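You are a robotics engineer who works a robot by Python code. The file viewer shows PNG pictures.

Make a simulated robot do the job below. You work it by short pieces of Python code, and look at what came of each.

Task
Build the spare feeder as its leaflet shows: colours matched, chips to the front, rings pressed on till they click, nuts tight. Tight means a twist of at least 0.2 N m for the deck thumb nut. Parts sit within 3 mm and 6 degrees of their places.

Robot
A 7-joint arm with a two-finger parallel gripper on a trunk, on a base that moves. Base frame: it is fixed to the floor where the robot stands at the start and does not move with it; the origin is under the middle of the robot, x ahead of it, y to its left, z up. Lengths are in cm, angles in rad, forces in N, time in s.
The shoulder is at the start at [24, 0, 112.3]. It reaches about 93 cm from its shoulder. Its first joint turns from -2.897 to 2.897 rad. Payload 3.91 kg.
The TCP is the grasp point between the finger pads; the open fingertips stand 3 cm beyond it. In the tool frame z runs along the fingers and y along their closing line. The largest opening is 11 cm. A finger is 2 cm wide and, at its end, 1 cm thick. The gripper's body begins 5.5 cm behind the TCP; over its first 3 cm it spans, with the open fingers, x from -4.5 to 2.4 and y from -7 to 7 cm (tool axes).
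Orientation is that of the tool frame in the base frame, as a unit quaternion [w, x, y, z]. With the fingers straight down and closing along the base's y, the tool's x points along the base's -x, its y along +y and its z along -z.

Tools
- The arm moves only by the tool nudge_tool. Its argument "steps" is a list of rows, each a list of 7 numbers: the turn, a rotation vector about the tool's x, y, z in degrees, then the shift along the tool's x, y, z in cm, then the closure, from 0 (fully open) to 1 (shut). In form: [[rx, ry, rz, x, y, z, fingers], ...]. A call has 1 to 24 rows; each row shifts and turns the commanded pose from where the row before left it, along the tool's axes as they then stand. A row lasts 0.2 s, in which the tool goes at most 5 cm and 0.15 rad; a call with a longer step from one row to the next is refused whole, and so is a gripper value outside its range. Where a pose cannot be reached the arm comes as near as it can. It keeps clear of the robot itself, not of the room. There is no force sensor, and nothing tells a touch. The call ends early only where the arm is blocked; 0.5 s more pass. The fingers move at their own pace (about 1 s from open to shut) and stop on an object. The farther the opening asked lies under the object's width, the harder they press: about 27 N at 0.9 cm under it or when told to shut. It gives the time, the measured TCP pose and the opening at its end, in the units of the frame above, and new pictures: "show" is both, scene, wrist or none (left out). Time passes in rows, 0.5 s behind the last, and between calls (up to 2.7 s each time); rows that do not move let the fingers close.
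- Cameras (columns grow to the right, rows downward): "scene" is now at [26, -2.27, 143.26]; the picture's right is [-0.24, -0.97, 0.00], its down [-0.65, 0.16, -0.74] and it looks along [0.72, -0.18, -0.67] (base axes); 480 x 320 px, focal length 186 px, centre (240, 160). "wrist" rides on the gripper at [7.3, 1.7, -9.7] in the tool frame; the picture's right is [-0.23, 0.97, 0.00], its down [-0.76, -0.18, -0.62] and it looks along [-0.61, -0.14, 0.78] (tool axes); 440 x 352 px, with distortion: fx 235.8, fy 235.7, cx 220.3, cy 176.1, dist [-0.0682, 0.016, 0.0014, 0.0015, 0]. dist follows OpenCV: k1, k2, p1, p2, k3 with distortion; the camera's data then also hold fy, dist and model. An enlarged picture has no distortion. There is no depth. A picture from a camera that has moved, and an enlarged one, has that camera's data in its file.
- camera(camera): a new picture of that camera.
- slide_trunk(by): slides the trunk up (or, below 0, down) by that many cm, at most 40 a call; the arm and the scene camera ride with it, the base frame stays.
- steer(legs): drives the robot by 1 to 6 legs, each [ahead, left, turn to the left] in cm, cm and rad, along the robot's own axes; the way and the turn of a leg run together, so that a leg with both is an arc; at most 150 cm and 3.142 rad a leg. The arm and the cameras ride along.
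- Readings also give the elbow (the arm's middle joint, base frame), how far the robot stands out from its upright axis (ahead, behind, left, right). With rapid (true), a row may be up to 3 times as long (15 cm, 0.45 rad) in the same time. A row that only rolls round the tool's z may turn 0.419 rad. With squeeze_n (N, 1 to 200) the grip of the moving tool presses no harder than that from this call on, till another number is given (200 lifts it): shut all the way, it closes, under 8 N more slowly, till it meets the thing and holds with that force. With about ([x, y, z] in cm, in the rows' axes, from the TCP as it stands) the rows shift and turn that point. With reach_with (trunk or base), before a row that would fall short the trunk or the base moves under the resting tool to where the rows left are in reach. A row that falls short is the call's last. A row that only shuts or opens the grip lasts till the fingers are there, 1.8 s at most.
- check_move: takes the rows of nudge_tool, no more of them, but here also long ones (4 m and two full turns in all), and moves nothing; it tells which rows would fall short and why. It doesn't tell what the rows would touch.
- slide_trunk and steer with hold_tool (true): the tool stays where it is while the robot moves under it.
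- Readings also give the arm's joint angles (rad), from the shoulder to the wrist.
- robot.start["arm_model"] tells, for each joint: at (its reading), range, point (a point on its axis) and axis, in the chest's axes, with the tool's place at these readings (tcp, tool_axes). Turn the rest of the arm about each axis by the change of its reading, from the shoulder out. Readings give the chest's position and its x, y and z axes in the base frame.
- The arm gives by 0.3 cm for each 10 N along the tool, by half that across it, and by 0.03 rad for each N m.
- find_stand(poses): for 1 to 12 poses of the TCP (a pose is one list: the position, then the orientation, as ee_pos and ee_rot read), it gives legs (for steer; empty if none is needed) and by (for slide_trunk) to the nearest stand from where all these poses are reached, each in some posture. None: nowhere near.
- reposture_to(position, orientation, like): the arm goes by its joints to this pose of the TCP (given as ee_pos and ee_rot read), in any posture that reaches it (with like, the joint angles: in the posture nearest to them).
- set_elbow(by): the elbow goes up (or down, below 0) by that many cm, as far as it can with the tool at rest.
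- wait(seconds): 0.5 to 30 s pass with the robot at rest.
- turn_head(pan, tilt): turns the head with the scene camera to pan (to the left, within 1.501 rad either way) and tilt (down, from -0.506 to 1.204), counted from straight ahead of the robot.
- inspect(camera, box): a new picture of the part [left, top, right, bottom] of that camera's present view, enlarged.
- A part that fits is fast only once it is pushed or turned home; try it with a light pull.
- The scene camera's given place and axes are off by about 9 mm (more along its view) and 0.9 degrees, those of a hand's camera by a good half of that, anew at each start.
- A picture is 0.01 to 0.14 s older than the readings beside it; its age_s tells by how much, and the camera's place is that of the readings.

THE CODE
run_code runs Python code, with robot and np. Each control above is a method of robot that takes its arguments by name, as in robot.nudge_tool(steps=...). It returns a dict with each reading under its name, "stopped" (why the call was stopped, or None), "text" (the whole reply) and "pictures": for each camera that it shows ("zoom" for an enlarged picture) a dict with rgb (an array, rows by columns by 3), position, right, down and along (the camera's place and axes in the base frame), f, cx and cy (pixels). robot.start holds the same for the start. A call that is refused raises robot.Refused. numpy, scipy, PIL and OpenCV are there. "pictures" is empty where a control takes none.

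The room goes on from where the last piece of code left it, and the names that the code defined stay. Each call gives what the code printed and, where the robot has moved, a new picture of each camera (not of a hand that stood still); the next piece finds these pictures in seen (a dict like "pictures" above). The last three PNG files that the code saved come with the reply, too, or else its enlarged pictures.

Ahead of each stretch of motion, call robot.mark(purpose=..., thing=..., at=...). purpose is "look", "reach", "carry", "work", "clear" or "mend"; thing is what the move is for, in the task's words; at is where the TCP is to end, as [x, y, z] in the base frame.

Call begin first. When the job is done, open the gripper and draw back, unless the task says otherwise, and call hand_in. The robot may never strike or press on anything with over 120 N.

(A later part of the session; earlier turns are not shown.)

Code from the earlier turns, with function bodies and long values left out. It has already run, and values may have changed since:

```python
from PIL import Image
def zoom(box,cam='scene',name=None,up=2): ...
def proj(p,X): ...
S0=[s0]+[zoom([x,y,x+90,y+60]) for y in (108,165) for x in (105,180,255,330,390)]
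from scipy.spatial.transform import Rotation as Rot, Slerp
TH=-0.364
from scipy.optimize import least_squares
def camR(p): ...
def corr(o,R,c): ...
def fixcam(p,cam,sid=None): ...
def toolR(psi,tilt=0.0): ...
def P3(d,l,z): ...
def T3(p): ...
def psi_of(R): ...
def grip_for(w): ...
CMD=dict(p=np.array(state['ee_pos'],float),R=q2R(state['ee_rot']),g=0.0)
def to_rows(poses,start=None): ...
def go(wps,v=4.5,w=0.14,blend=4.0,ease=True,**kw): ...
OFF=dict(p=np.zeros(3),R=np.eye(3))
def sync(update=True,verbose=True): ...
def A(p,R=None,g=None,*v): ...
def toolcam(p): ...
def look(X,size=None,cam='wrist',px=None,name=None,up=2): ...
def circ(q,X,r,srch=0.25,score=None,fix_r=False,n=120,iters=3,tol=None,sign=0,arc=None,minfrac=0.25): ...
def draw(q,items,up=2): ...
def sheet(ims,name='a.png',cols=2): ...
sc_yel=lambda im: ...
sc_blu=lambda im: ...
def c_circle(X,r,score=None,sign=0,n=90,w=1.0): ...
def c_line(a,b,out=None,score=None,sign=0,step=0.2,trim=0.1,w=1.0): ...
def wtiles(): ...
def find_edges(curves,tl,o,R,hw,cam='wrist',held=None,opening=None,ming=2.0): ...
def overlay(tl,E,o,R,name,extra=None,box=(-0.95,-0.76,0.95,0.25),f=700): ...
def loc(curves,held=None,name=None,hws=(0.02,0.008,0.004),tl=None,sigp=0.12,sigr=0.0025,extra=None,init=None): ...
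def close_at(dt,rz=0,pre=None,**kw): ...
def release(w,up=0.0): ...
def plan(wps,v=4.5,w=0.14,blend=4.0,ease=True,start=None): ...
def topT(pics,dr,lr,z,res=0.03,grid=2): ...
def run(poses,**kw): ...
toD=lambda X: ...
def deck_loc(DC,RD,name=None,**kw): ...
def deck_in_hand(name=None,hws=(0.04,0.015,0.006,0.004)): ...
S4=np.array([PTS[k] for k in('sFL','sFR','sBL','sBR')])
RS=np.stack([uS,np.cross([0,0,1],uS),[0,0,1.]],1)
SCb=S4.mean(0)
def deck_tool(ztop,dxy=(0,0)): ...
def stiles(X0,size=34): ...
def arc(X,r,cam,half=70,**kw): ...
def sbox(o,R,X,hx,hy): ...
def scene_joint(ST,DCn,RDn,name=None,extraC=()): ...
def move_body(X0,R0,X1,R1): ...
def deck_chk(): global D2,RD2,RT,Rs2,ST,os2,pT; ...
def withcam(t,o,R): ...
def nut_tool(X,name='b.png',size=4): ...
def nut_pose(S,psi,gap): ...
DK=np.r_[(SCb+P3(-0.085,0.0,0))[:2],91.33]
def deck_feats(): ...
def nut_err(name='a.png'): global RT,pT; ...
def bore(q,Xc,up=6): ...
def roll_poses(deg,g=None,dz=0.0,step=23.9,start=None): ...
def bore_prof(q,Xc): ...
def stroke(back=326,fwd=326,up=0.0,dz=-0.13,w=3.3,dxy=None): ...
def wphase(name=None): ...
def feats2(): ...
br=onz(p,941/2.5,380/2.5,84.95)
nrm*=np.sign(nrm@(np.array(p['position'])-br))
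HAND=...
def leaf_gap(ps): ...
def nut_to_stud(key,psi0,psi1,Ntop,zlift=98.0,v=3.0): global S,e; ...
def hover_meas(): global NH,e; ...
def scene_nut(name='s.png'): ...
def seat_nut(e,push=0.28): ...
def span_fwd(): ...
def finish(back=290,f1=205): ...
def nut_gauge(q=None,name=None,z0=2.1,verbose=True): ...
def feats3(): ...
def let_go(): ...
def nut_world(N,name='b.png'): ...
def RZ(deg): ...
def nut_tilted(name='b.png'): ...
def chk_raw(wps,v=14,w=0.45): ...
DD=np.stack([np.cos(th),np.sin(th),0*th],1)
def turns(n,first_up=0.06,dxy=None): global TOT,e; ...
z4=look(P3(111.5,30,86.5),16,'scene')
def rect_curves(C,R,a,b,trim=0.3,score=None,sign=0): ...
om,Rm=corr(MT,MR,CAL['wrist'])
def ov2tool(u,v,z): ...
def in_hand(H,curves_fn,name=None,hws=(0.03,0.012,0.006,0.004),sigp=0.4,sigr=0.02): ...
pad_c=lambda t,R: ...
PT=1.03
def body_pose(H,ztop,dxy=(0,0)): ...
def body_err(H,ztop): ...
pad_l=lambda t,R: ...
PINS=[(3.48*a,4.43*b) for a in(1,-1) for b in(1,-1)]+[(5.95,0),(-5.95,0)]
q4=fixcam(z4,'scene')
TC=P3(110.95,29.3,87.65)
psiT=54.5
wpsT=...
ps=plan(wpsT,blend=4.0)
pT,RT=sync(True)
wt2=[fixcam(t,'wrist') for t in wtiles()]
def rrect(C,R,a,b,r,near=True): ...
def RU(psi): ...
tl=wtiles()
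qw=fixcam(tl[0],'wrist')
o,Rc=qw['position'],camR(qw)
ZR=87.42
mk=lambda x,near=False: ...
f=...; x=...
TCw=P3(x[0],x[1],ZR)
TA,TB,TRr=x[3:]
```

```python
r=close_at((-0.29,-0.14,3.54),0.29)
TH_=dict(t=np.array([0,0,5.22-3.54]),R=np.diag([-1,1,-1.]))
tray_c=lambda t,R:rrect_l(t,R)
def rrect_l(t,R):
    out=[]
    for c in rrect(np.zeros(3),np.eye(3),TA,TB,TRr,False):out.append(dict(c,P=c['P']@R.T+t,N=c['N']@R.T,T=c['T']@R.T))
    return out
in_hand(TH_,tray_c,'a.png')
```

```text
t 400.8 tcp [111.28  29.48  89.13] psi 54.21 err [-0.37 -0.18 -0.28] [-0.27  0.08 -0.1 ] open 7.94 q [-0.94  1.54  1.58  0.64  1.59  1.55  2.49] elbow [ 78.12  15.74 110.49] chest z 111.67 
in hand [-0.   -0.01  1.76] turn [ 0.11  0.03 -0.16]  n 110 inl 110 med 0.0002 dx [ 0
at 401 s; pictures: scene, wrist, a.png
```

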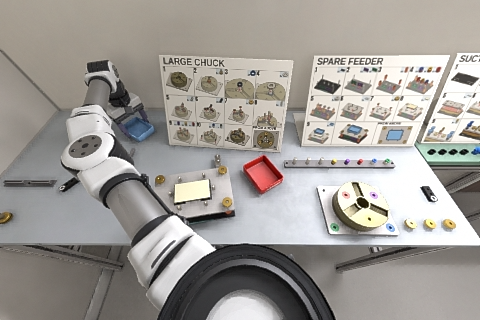

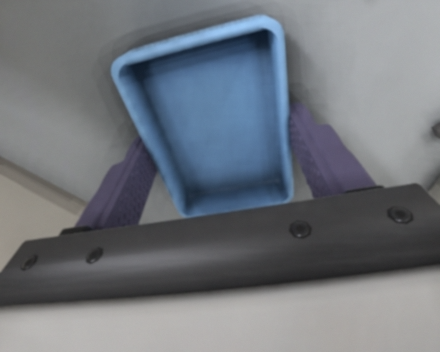

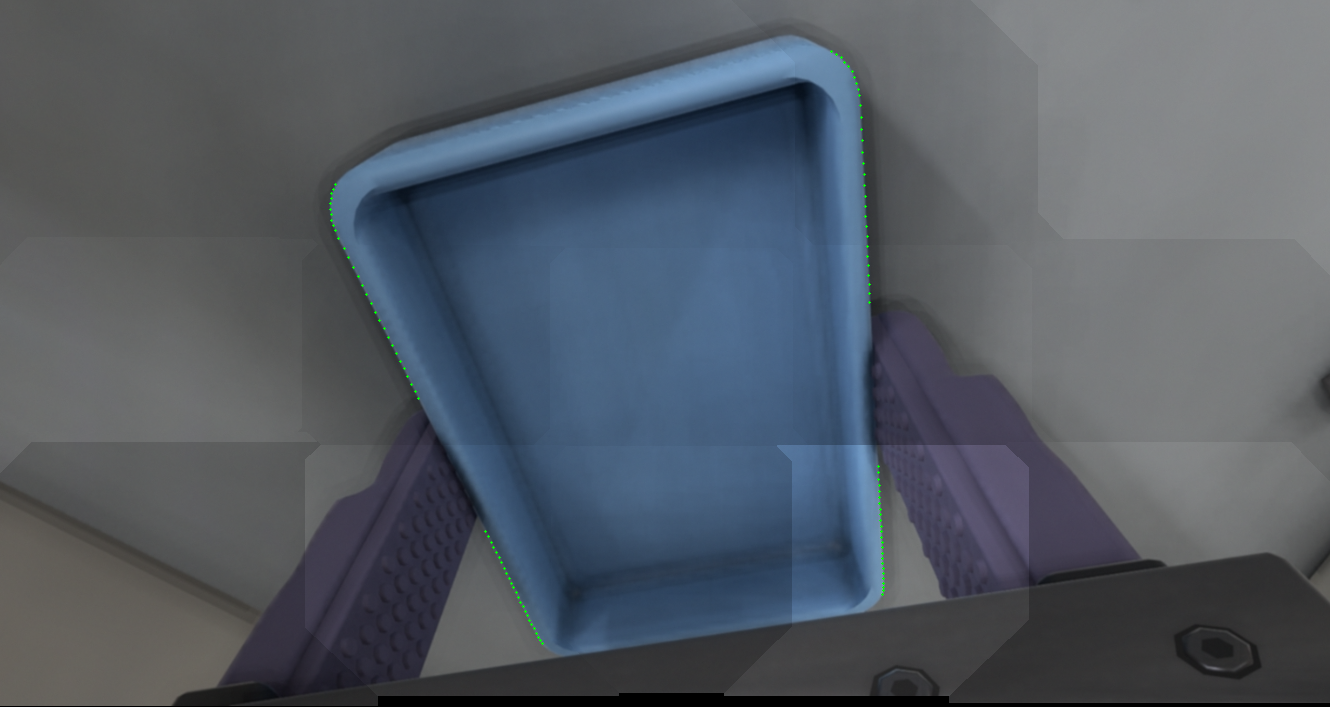

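```python
TRH=2.46;ZP=91.33+PT
OFF['p']=P3(-0.3,-0.27,-0.28);OFF['R']=Rot.from_rotvec(P3(np.radians(0.1),np.radians(0.0),np.radians(0.05))).as_matrix()
pH,RH=body_pose(TH_,ZP+TRH+1.25)
wps=[(CMD['p']+P3(-1.5,-0.3,9.5),RZ(3)@CMD['R'],None,3.2),A(P3(96,24,99.3),toolR(70),None,4.4),A(np.r_[pH[:2],99.3],RH,None,4.0),A(pH,RH,None,1.1)]
ps=plan(wps,blend=4.0)
for p,R,g in ps:
    H=np.array([T3(x) for x in p+HAND@R.T]);k=H[:,1]<18.5
    print(T3(p),'%.0f'%(psi_of(R)),'leaf %.1f'%(((p+HAND@R.T-br)@nrm)[k].min() if k.any() else 99))
t=robot.check_move(steps=to_rows(ps))['text'];print(t);assert 'every row' in t
robot.mark(purpose='carry',thing='tray',at=[float(x) for x in pH-[0,0,1.25]])
r=run(ps)
in_hand(TH_,tray_c)
heldT=[[(-5.6,5.6),(-4.1,4.1),(1.5,4.3)]]
pT,RT=loc(feats3(),held=heldT,name='a.png');X,R=body_err(TH_,ZP+TRH)
z=look(DK+[0,0,2],14,'scene',name='s.png',up=2)
```

```text
[111.4   29.61  90.97] 55 leaf 99.0
[110.91  29.51  94.09] 56 leaf 99.0
[110.05  29.27  97.1 ] 57 leaf 99.0
[106.98  28.19  99.04] 60 leaf 11.6
[102.91  26.7   99.26] 64 leaf 14.4
[98.85 25.14 99.45] 68 leaf 16.3
[95.44 22.76 99.56] 72 leaf 12.3
[92.97 19.67 99.58] 76 leaf 12.6
[90.65 16.47 99.58] 80 leaf 14.2
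[88.34 13.27 99.58] 85 leaf 15.9
[86.02 10.07 99.58] 89 leaf 17.6
[83.7   6.87 99.58] 93 leaf 19.3
[81.38  3.67 99.58] 97 leaf 21.0
[80.66  2.67 98.66] 99 leaf 21.1
[80.66  2.67 98.11] 99 leaf 20.8
every row is in reach
t 404.1 tcp [80.13  2.38 97.98] psi 98.77 err [-0.53 -0.28 -0.13] [-0.2  -0.04 -0.12] open 7.94 q [-1.73  1.7   1.4   2.47  1.36  1.58  0.66] elbow [ 51.46  24.57 117.46] chest z 112.45 
in hand [-0.   -0.    1.77] turn [ 0.2  -0.08 -0.17]  n 110 inl 110 med 0.0002 dx [-0
loc: tcp [80.09  2.44 97.91] psi 98.74 z [-0.27  0.  ] | -cmd [-0.57 -0.23 -0.2 ] [0.09 0.16 0.09] | n 67 inl 65 med 0.0002 dx [ 0.02  0.03 -0.04] [ 0.01  0.02 -0.02]
offset (u,v,z) [0.08 0.26 1.32] turn [ 0.07 -0.12  0.05]
at 404 s; pictures: scene, wrist, a.png, s.png
```

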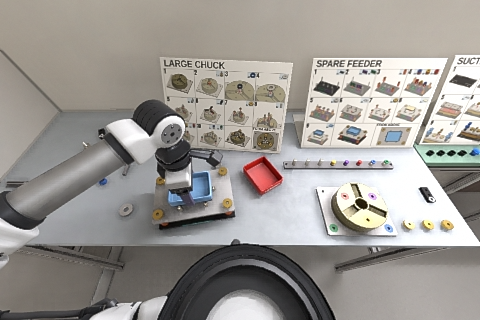

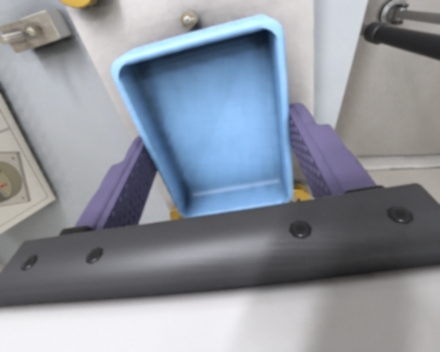

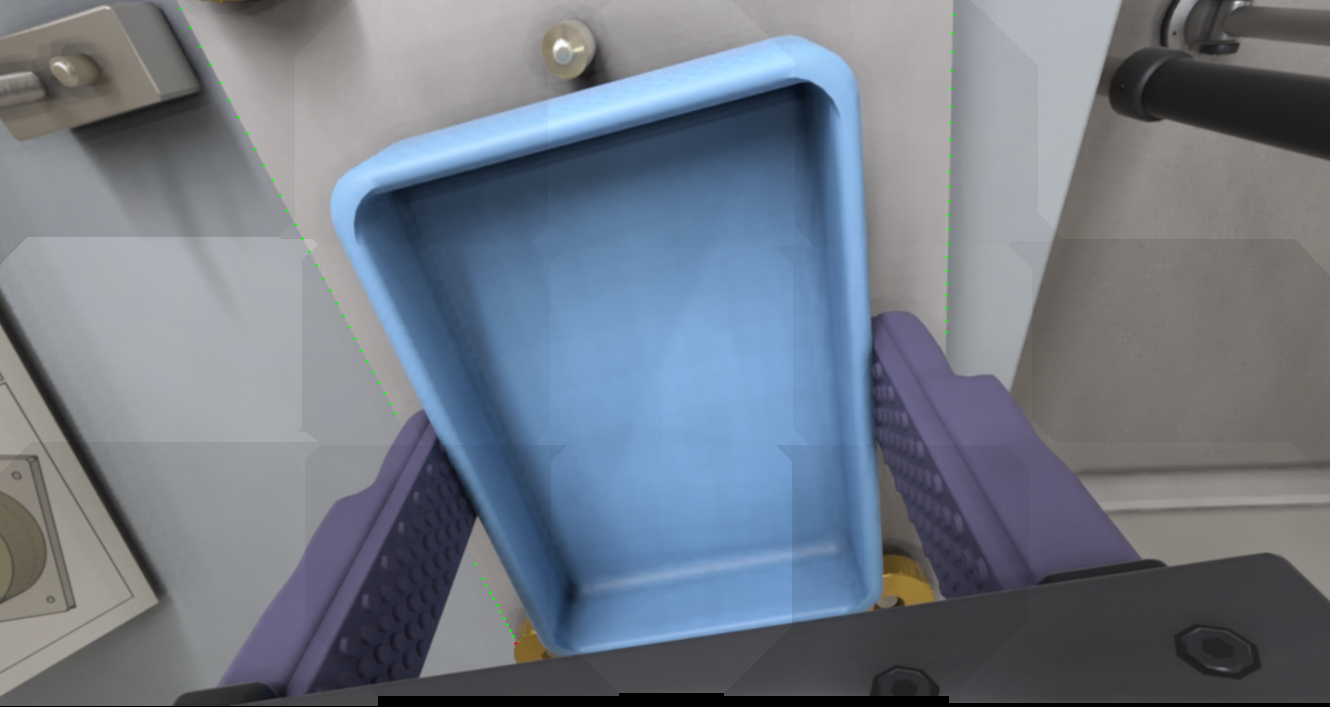

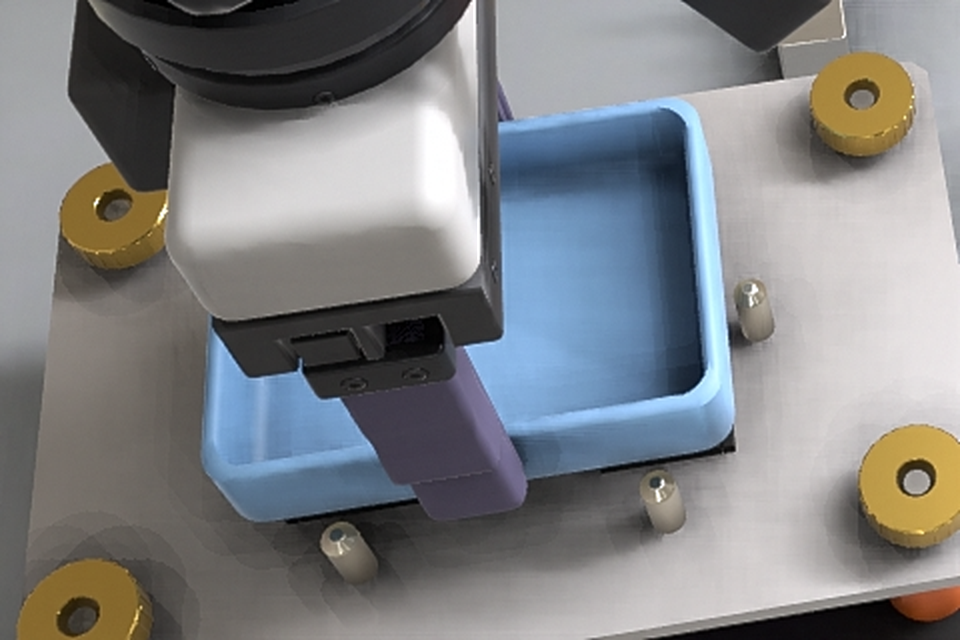

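```python
P=DK+RS@[-5.95,0,1.85];z=look(P,3,'wrist');q=toolcam(z);qw=withcam(q,pT+RT@q['position'],RT@camR(q))
Xp,rp,ep,fr=circ(qw,P-[0,0,0.25],0.39,srch=0.2);print(RS.T@(Xp-DK),rp,fr)
Xq,rq,eq,fr=circ(qw,np.r_[Xp[:2],P[2]],0.13,srch=0.08);print(RS.T@(Xq-DK),rq,fr)
Image.fromarray(draw(qw,[(ep,(0,255,0)),(eq,(255,0,255)),(proj(qw,P+0.17*DD)[0],(255,0,0))],2)).save('b.png')
```

```text
[-5.99  0.17  1.6 ] 0.3722875863993969 0.65
[-6.06  0.23  1.85] 0.16103426224463613 0.275
at 404 s; pictures: b.png
```

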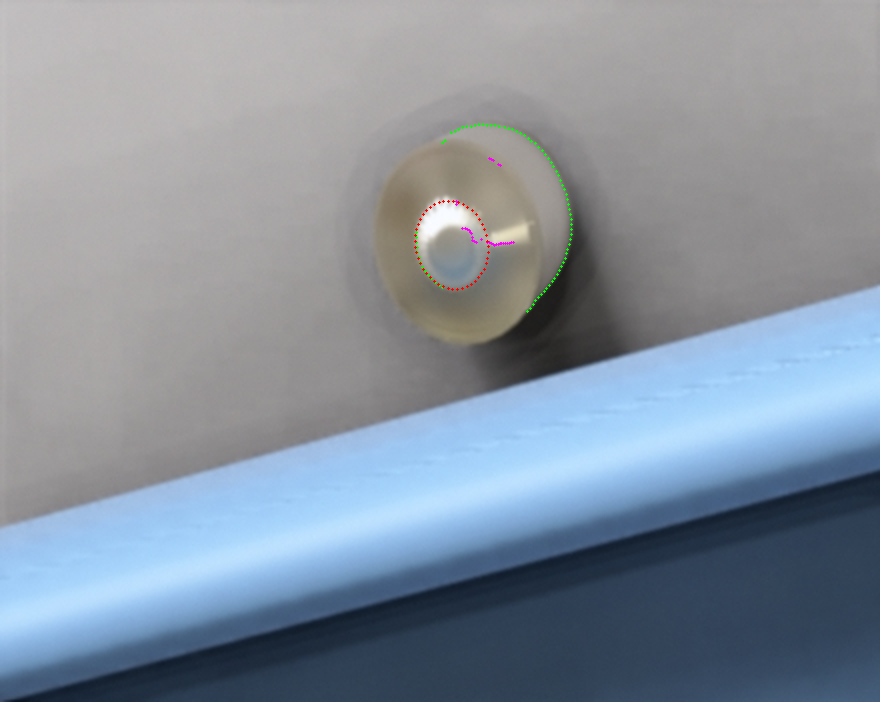

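```python
p0=CMD['p']+RS@[-0.07,-0.26,0]
run([(p0-[0,0,z],CMD['R'],1.0) for z in(0.1,0.3,0.7,1.1,1.38)])
in_hand(TH_,tray_c);pT,RT=loc(feats3(),held=heldT,name='a.png');X,R=body_err(TH_,ZP+TRH)
z=look(DK+[0,0,2],14,'scene',name='s.png',up=2)
P=DK+RS@[-5.95,0,1.85];z=look(P,3,'wrist');q=toolcam(z);qw=withcam(q,pT+RT@q['position'],RT@camR(q))
Image.fromarray(draw(qw,[(proj(qw,P+0.17*DD)[0],(255,0,0))],2)).save('b.png')
```

```text
t 405.4 tcp [80.52  2.38 96.54] psi 98.52 err [-0.41 -0.26 -0.19] [-0.36 -0.02  0.13] open 7.94 q [-1.71  1.68  1.45  2.46  1.4   1.56  0.66] elbow [ 52.3   24.76 116.49] chest z 112.44 
in hand [0.   0.   1.77] turn [ 0.3  -0.02 -0.15]  n 109 inl 108 med 0.0001 dx [-0
loc: tcp [80.44  2.45 96.51] psi 98.73 z [-0.5  -0.09] | -cmd [-0.49 -0.19 -0.22] [-0.    0.38  0.08] | n 57 inl 56 med 0.0001 dx [-0.02 -0.02  0.03] [ 0.01 -0.01 -0.  ]
offset (u,v,z) [ 0.04 -0.07 -0.08] turn [ 0.2  -0.01  0.02]
at 405 s; pictures: scene, wrist, a.png, s.png, b.png
```

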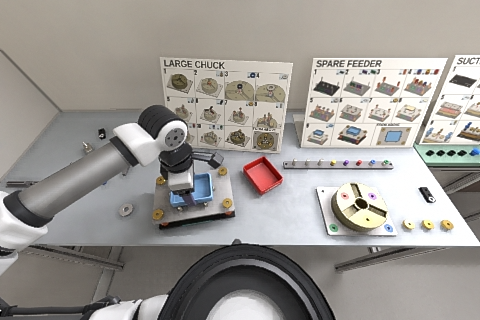

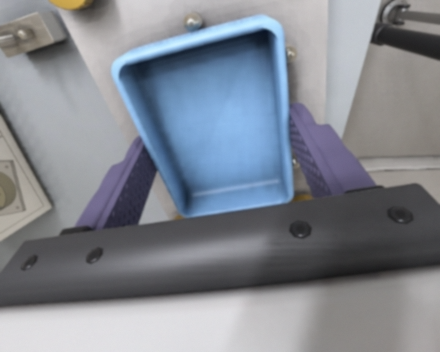

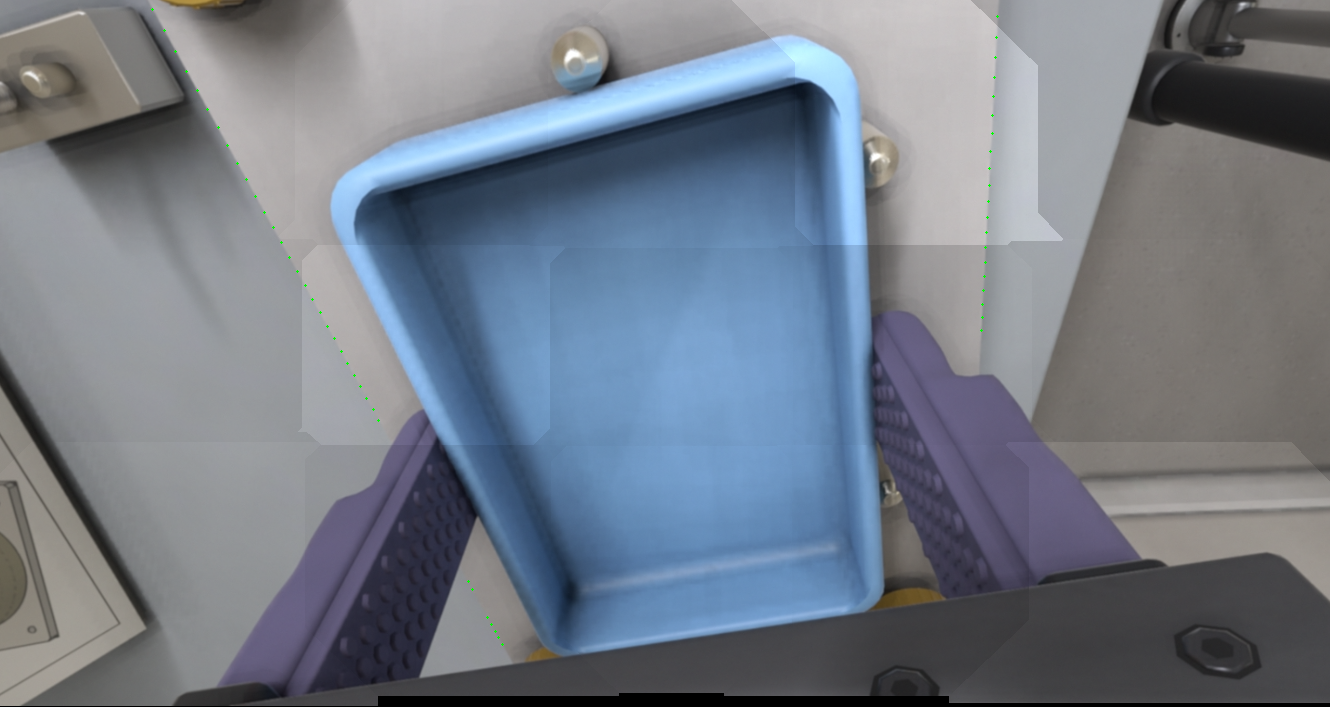

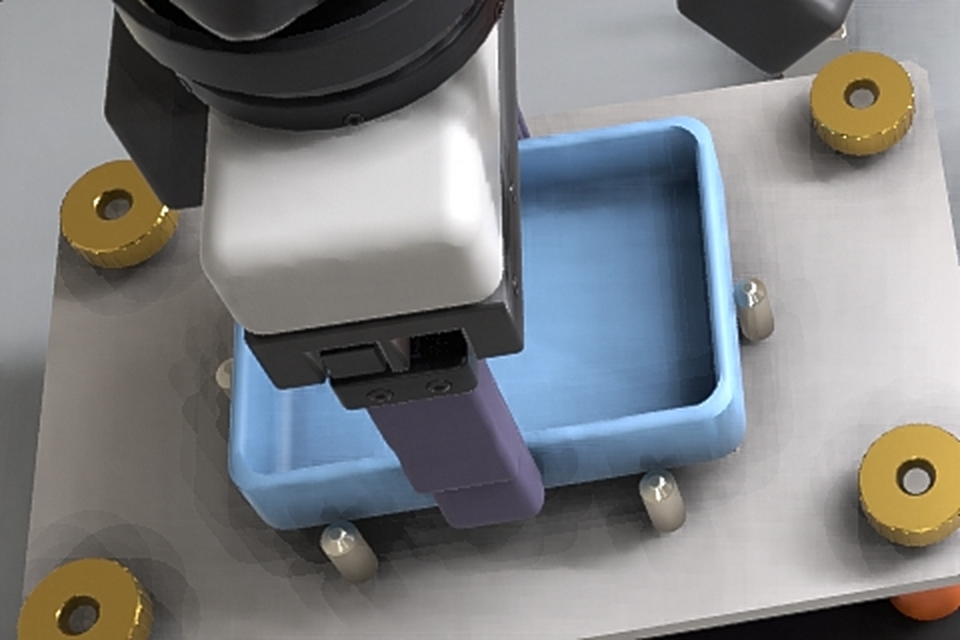

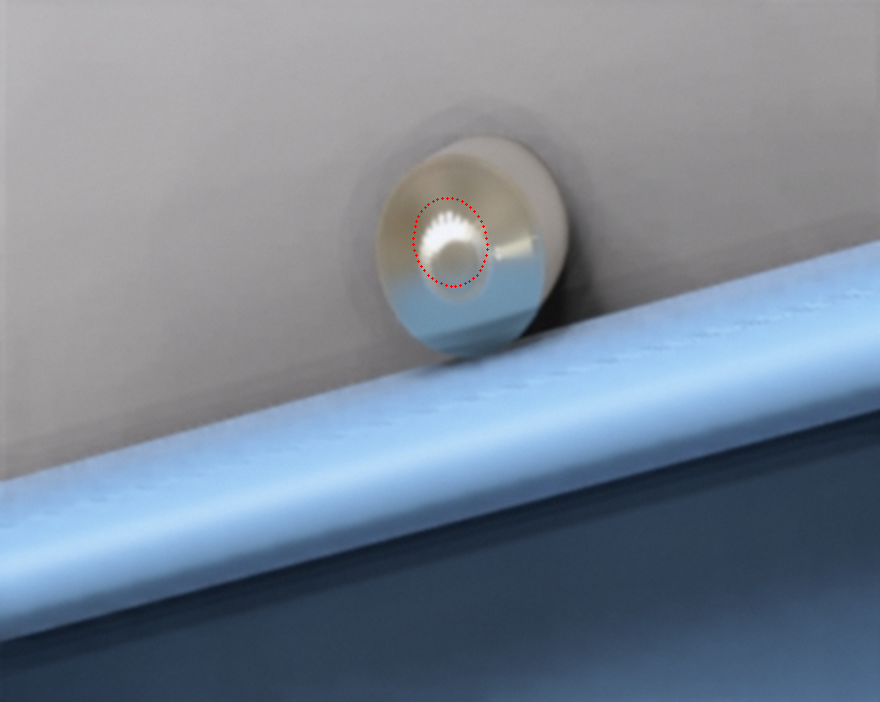

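```python
pz=CMD['p']-[0,0,0.1]
run([(pz,CMD['R'],1.0)])
robot.mark(purpose='clear',thing='tray',at=[float(x) for x in P3(74,24,108)])
release(9.8)
wps=[(CMD['p']+[0,0,6.0],None,None,2.4),(P3(74,24,108),None,0.0,4.2)]
ps=plan(wps,blend=3.0);t=robot.check_move(steps=to_rows(ps))['text'];print(t);assert 'every row' in t
r=run(ps)
z=look(DK+[0,0,-1],20,'scene',name='s.png',up=3)
```

```text
t 405.7 tcp [80.52  2.38 96.54] psi 98.52 err [-0.41 -0.26 -0.09] [-0.36 -0.02  0.13] open 7.94 q [-1.71  1.68  1.45  2.46  1.4   1.56  0.66] elbow [ 52.3   24.76 116.49] chest z 112.45 
t 406.5 tcp [80.72  2.37 96.4 ] psi 98.52 err [-0.2  -0.26 -0.23] [-0.36 -0.02  0.13] open 9.81 q [-1.71  1.68  1.46  2.46  1.4   1.56  0.66] elbow [ 52.26  24.87 116.9 ] chest z 112.43 
every row is in reach
t 408.8 tcp [ 73.55  23.95 107.72] psi 98.68 err [-0.45 -0.05 -0.28] [-0.27  0.05 -0.03] open 10.98 q [-2.04  1.59  1.14  2.05  1.34  1.95  1.36] elbow [ 40.16  22.32 114.1 ] chest z 111.97
at 409 s; pictures: scene, wrist, s.png
```

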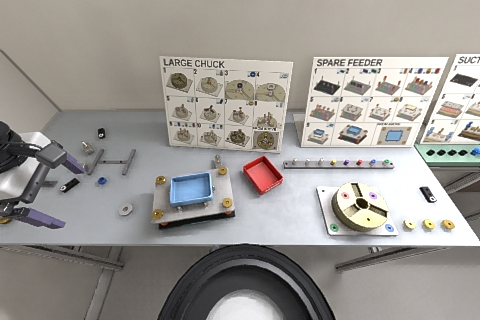

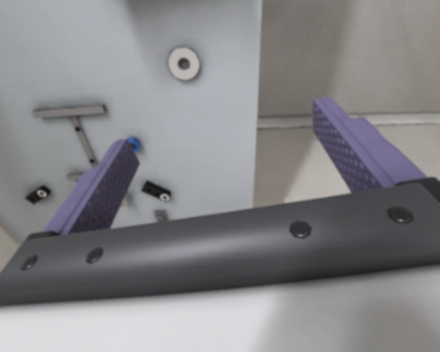

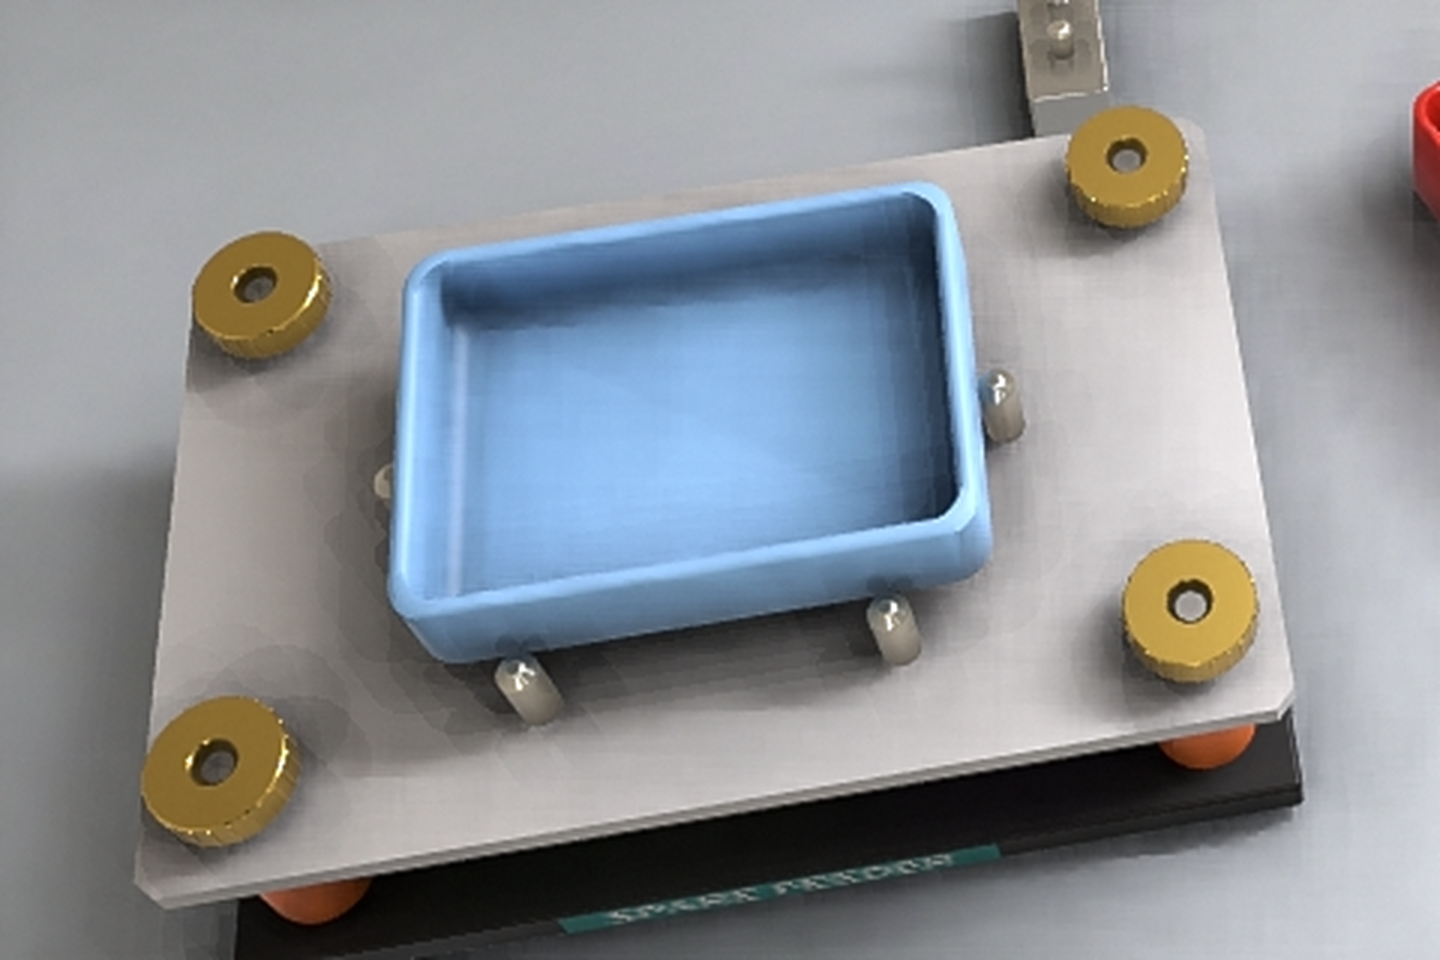

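```python
ST=stiles(SCb+[0,0,0],36);q=fixcam(ST[0],'scene');o0,R0=q['position'],camR(q)
W=lambda u,v,z=0:DK+RS@np.array([u,v,z])
Cb=[c_circle(np.r_[s[:2],92.71],0.45,sc_yel,1,n=30) for s in S4]+[c_line(W(-7,-6.98),W(7,-6.98),out=-RS[:,1],step=0.3),c_line(W(11,-3.5),W(11,3.5),out=RS[:,0],step=0.3),c_line(W(-11,-3.5),W(-11,3.5),out=-RS[:,0],step=0.3)]
x=np.zeros(6);sg=np.array([0.25]*3+[0.004]*3)
for hw in(0.005,0.0025):
    o,Rc=corr(o0,R0,x);E=find_edges(Cb,ST,o,Rc,hw,cam='scene')
    def f(x):
        o,Rc=corr(o0,R0,x);Xx=(E[:,:3]-o)@Rc;e=((Xx[:,:2]/Xx[:,2:]-E[:,5:7])*E[:,3:5]).sum(1);c=0.0005;return np.r_[np.sign(e)*c*np.sqrt(np.log1p((e/c)**2))/0.0015,x/sg]
    x=least_squares(f,x,x_scale=sg).x
o,Rc=corr(o0,R0,x);print('cam',x[:3],np.degrees(x[3:]))
ZR2=ZP+TRH
def tcurves(y):
    C=np.r_[(DK+RS@[y[0],y[1],0])[:2],ZR2];R=RS@RZ(y[2]);Cv=rrect(C,R,TA,TB,TRr,True);c=R.T@(o-C)
    out=[]
    for cv in Cv:
        k=((cv['P']-o)[:,:2]*cv['N'][:,:2]).sum(1)>0.5
        if k.sum():out.append(dict(cv,P=cv['P'][k],N=cv['N'][k],T=cv['T'][k]))
    return out,C,R
y=np.zeros(3)
for hw in(0.006,0.003):
    Cv,C,R=tcurves(y);Et=find_edges(Cv,ST,o,Rc,hw,cam='scene');L=(Et[:,:3]-C)@R
    def g(y):
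        _,C,R=tcurves(y);Xx=(L@R.T+C-o)@Rc;return ((Xx[:,:2]/Xx[:,2:]-Et[:,5:7])*Et[:,3:5]).sum(1)*55
    y=least_squares(g,y,loss='cauchy',f_scale=0.03).x
print('tray offset u,v (cm), turn (deg)',y,np.median(np.abs(g(y))))
_,C,R=tcurves(y);ex=np.concatenate([c['P'] for c in rrect(C,R,TA,TB,TRr,True)]+[W(*uv,1.85)[None] for uv in PINS])
overlay(ST,E,o,Rc,'a.png',ex,box=sbox(o,Rc,SCb,0.3,0.22),f=2000)
cur=[fixcam(zoom([x0,y0,x0+160,y0+107],'scene'),'scene') for x0 in(0,110,220,320) for y0 in(80,160)]
old=[fixcam(t,'scene','s0') for t in S0]
sheet([topT(old,(66,126),(-80,72),85.6,res=0.1,grid=0),topT(cur,(66,126),(-80,72),85.6,res=0.1,grid=0)],'b.png',1)
```

```text
cam [-0.03  0.01  0.04] [-0.03  0.   -0.02]
tray offset u,v (cm), turn (deg) [-0.11 -0.02 -0.03] 0.0027963842154371562
at 409 s; pictures: a.png, b.png
```

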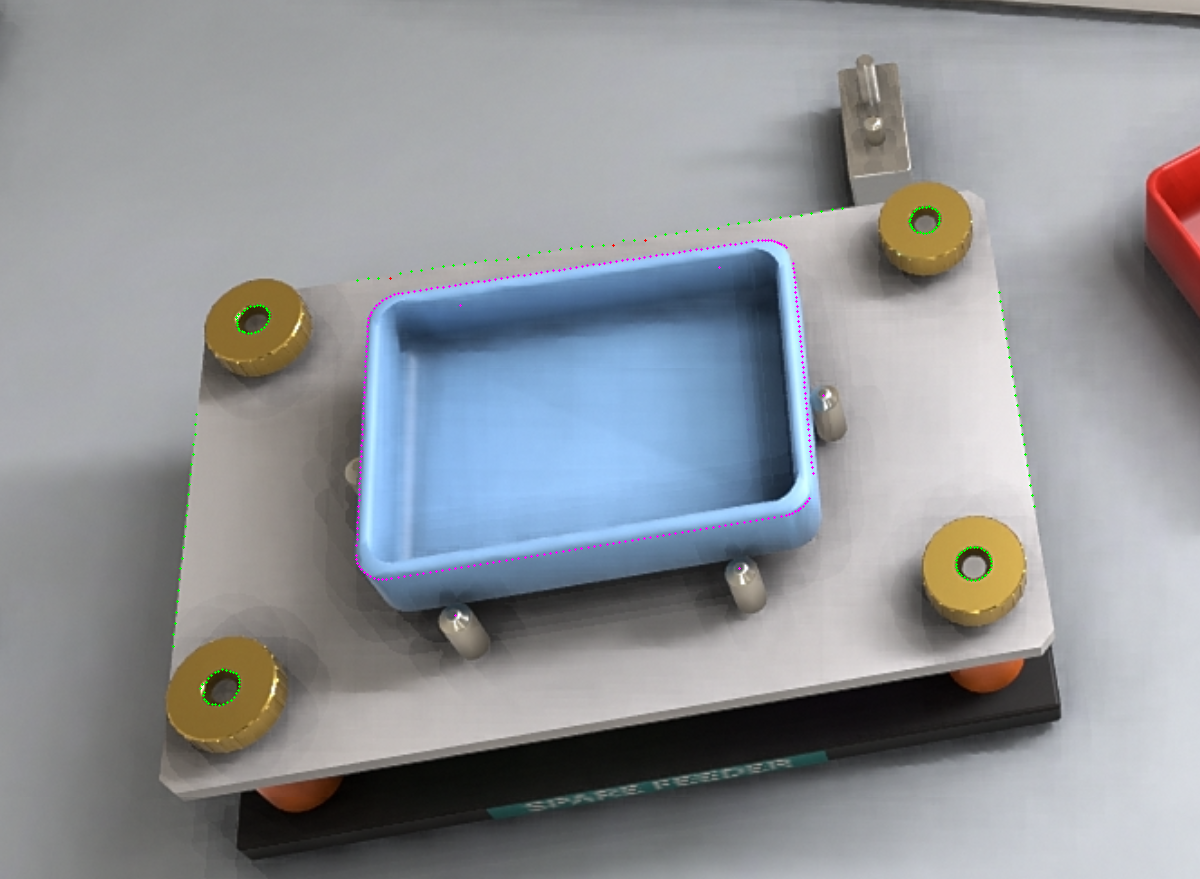

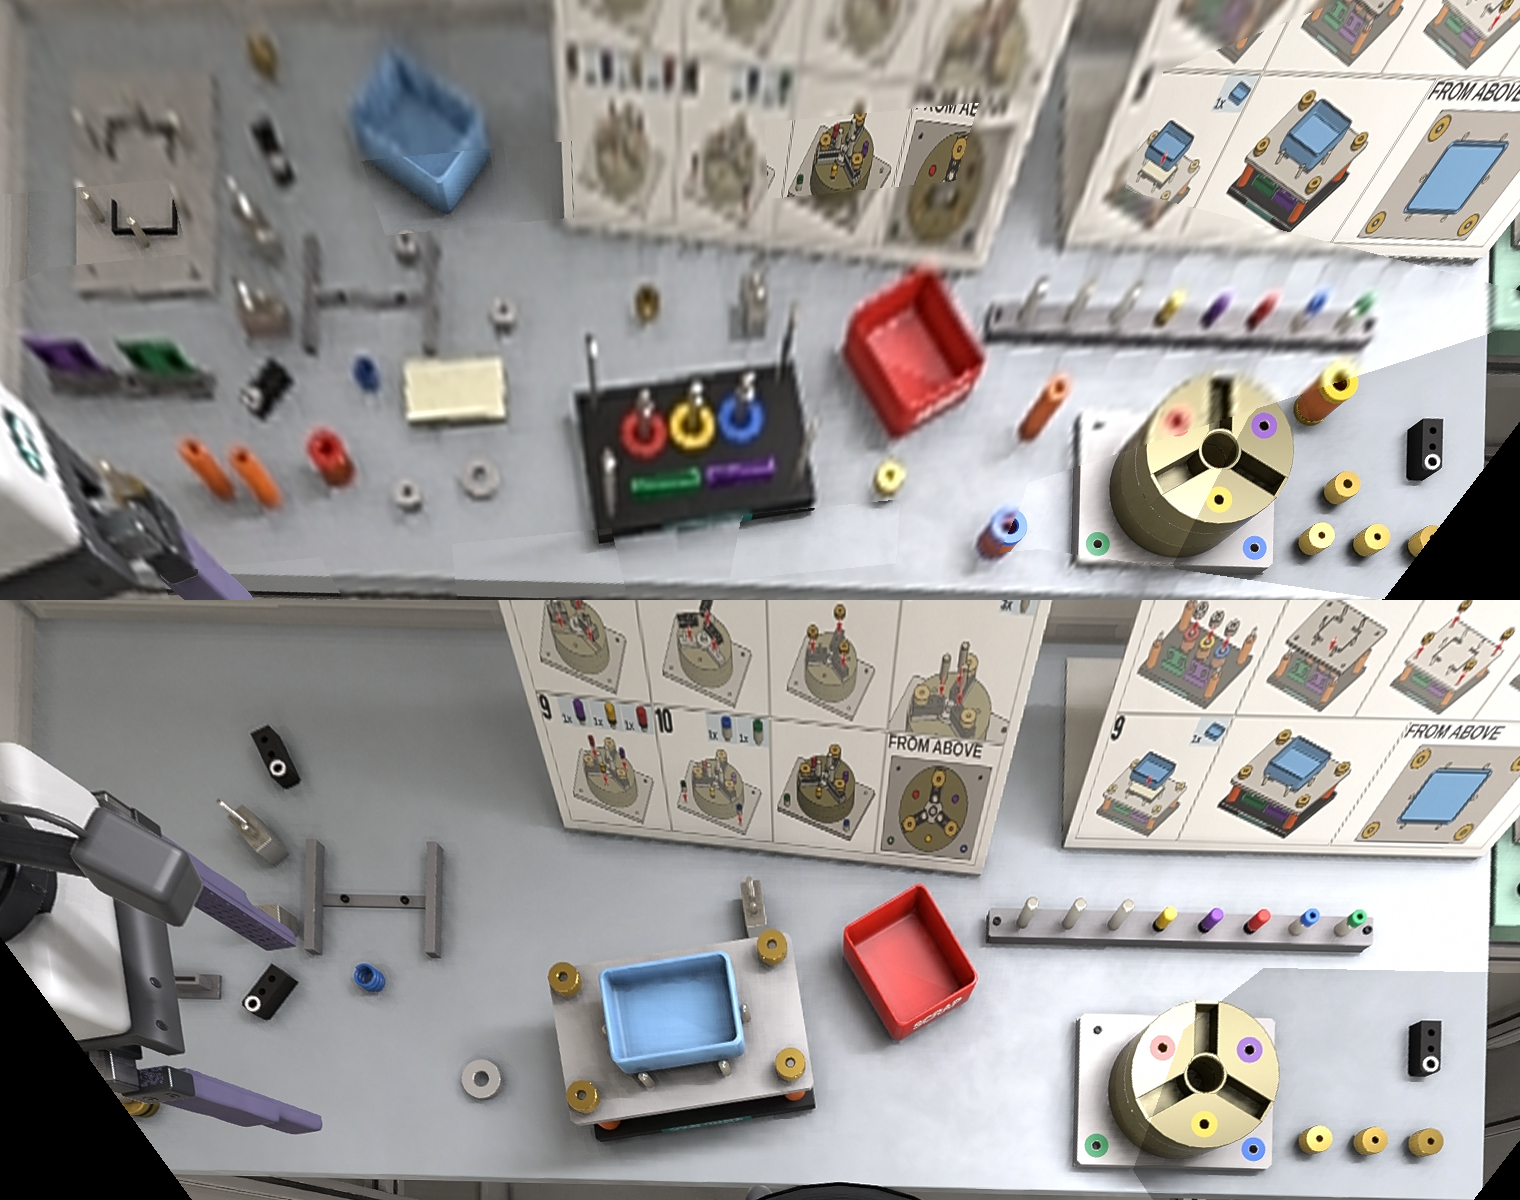

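Request:
hand_in()

```text
Handed in.
```

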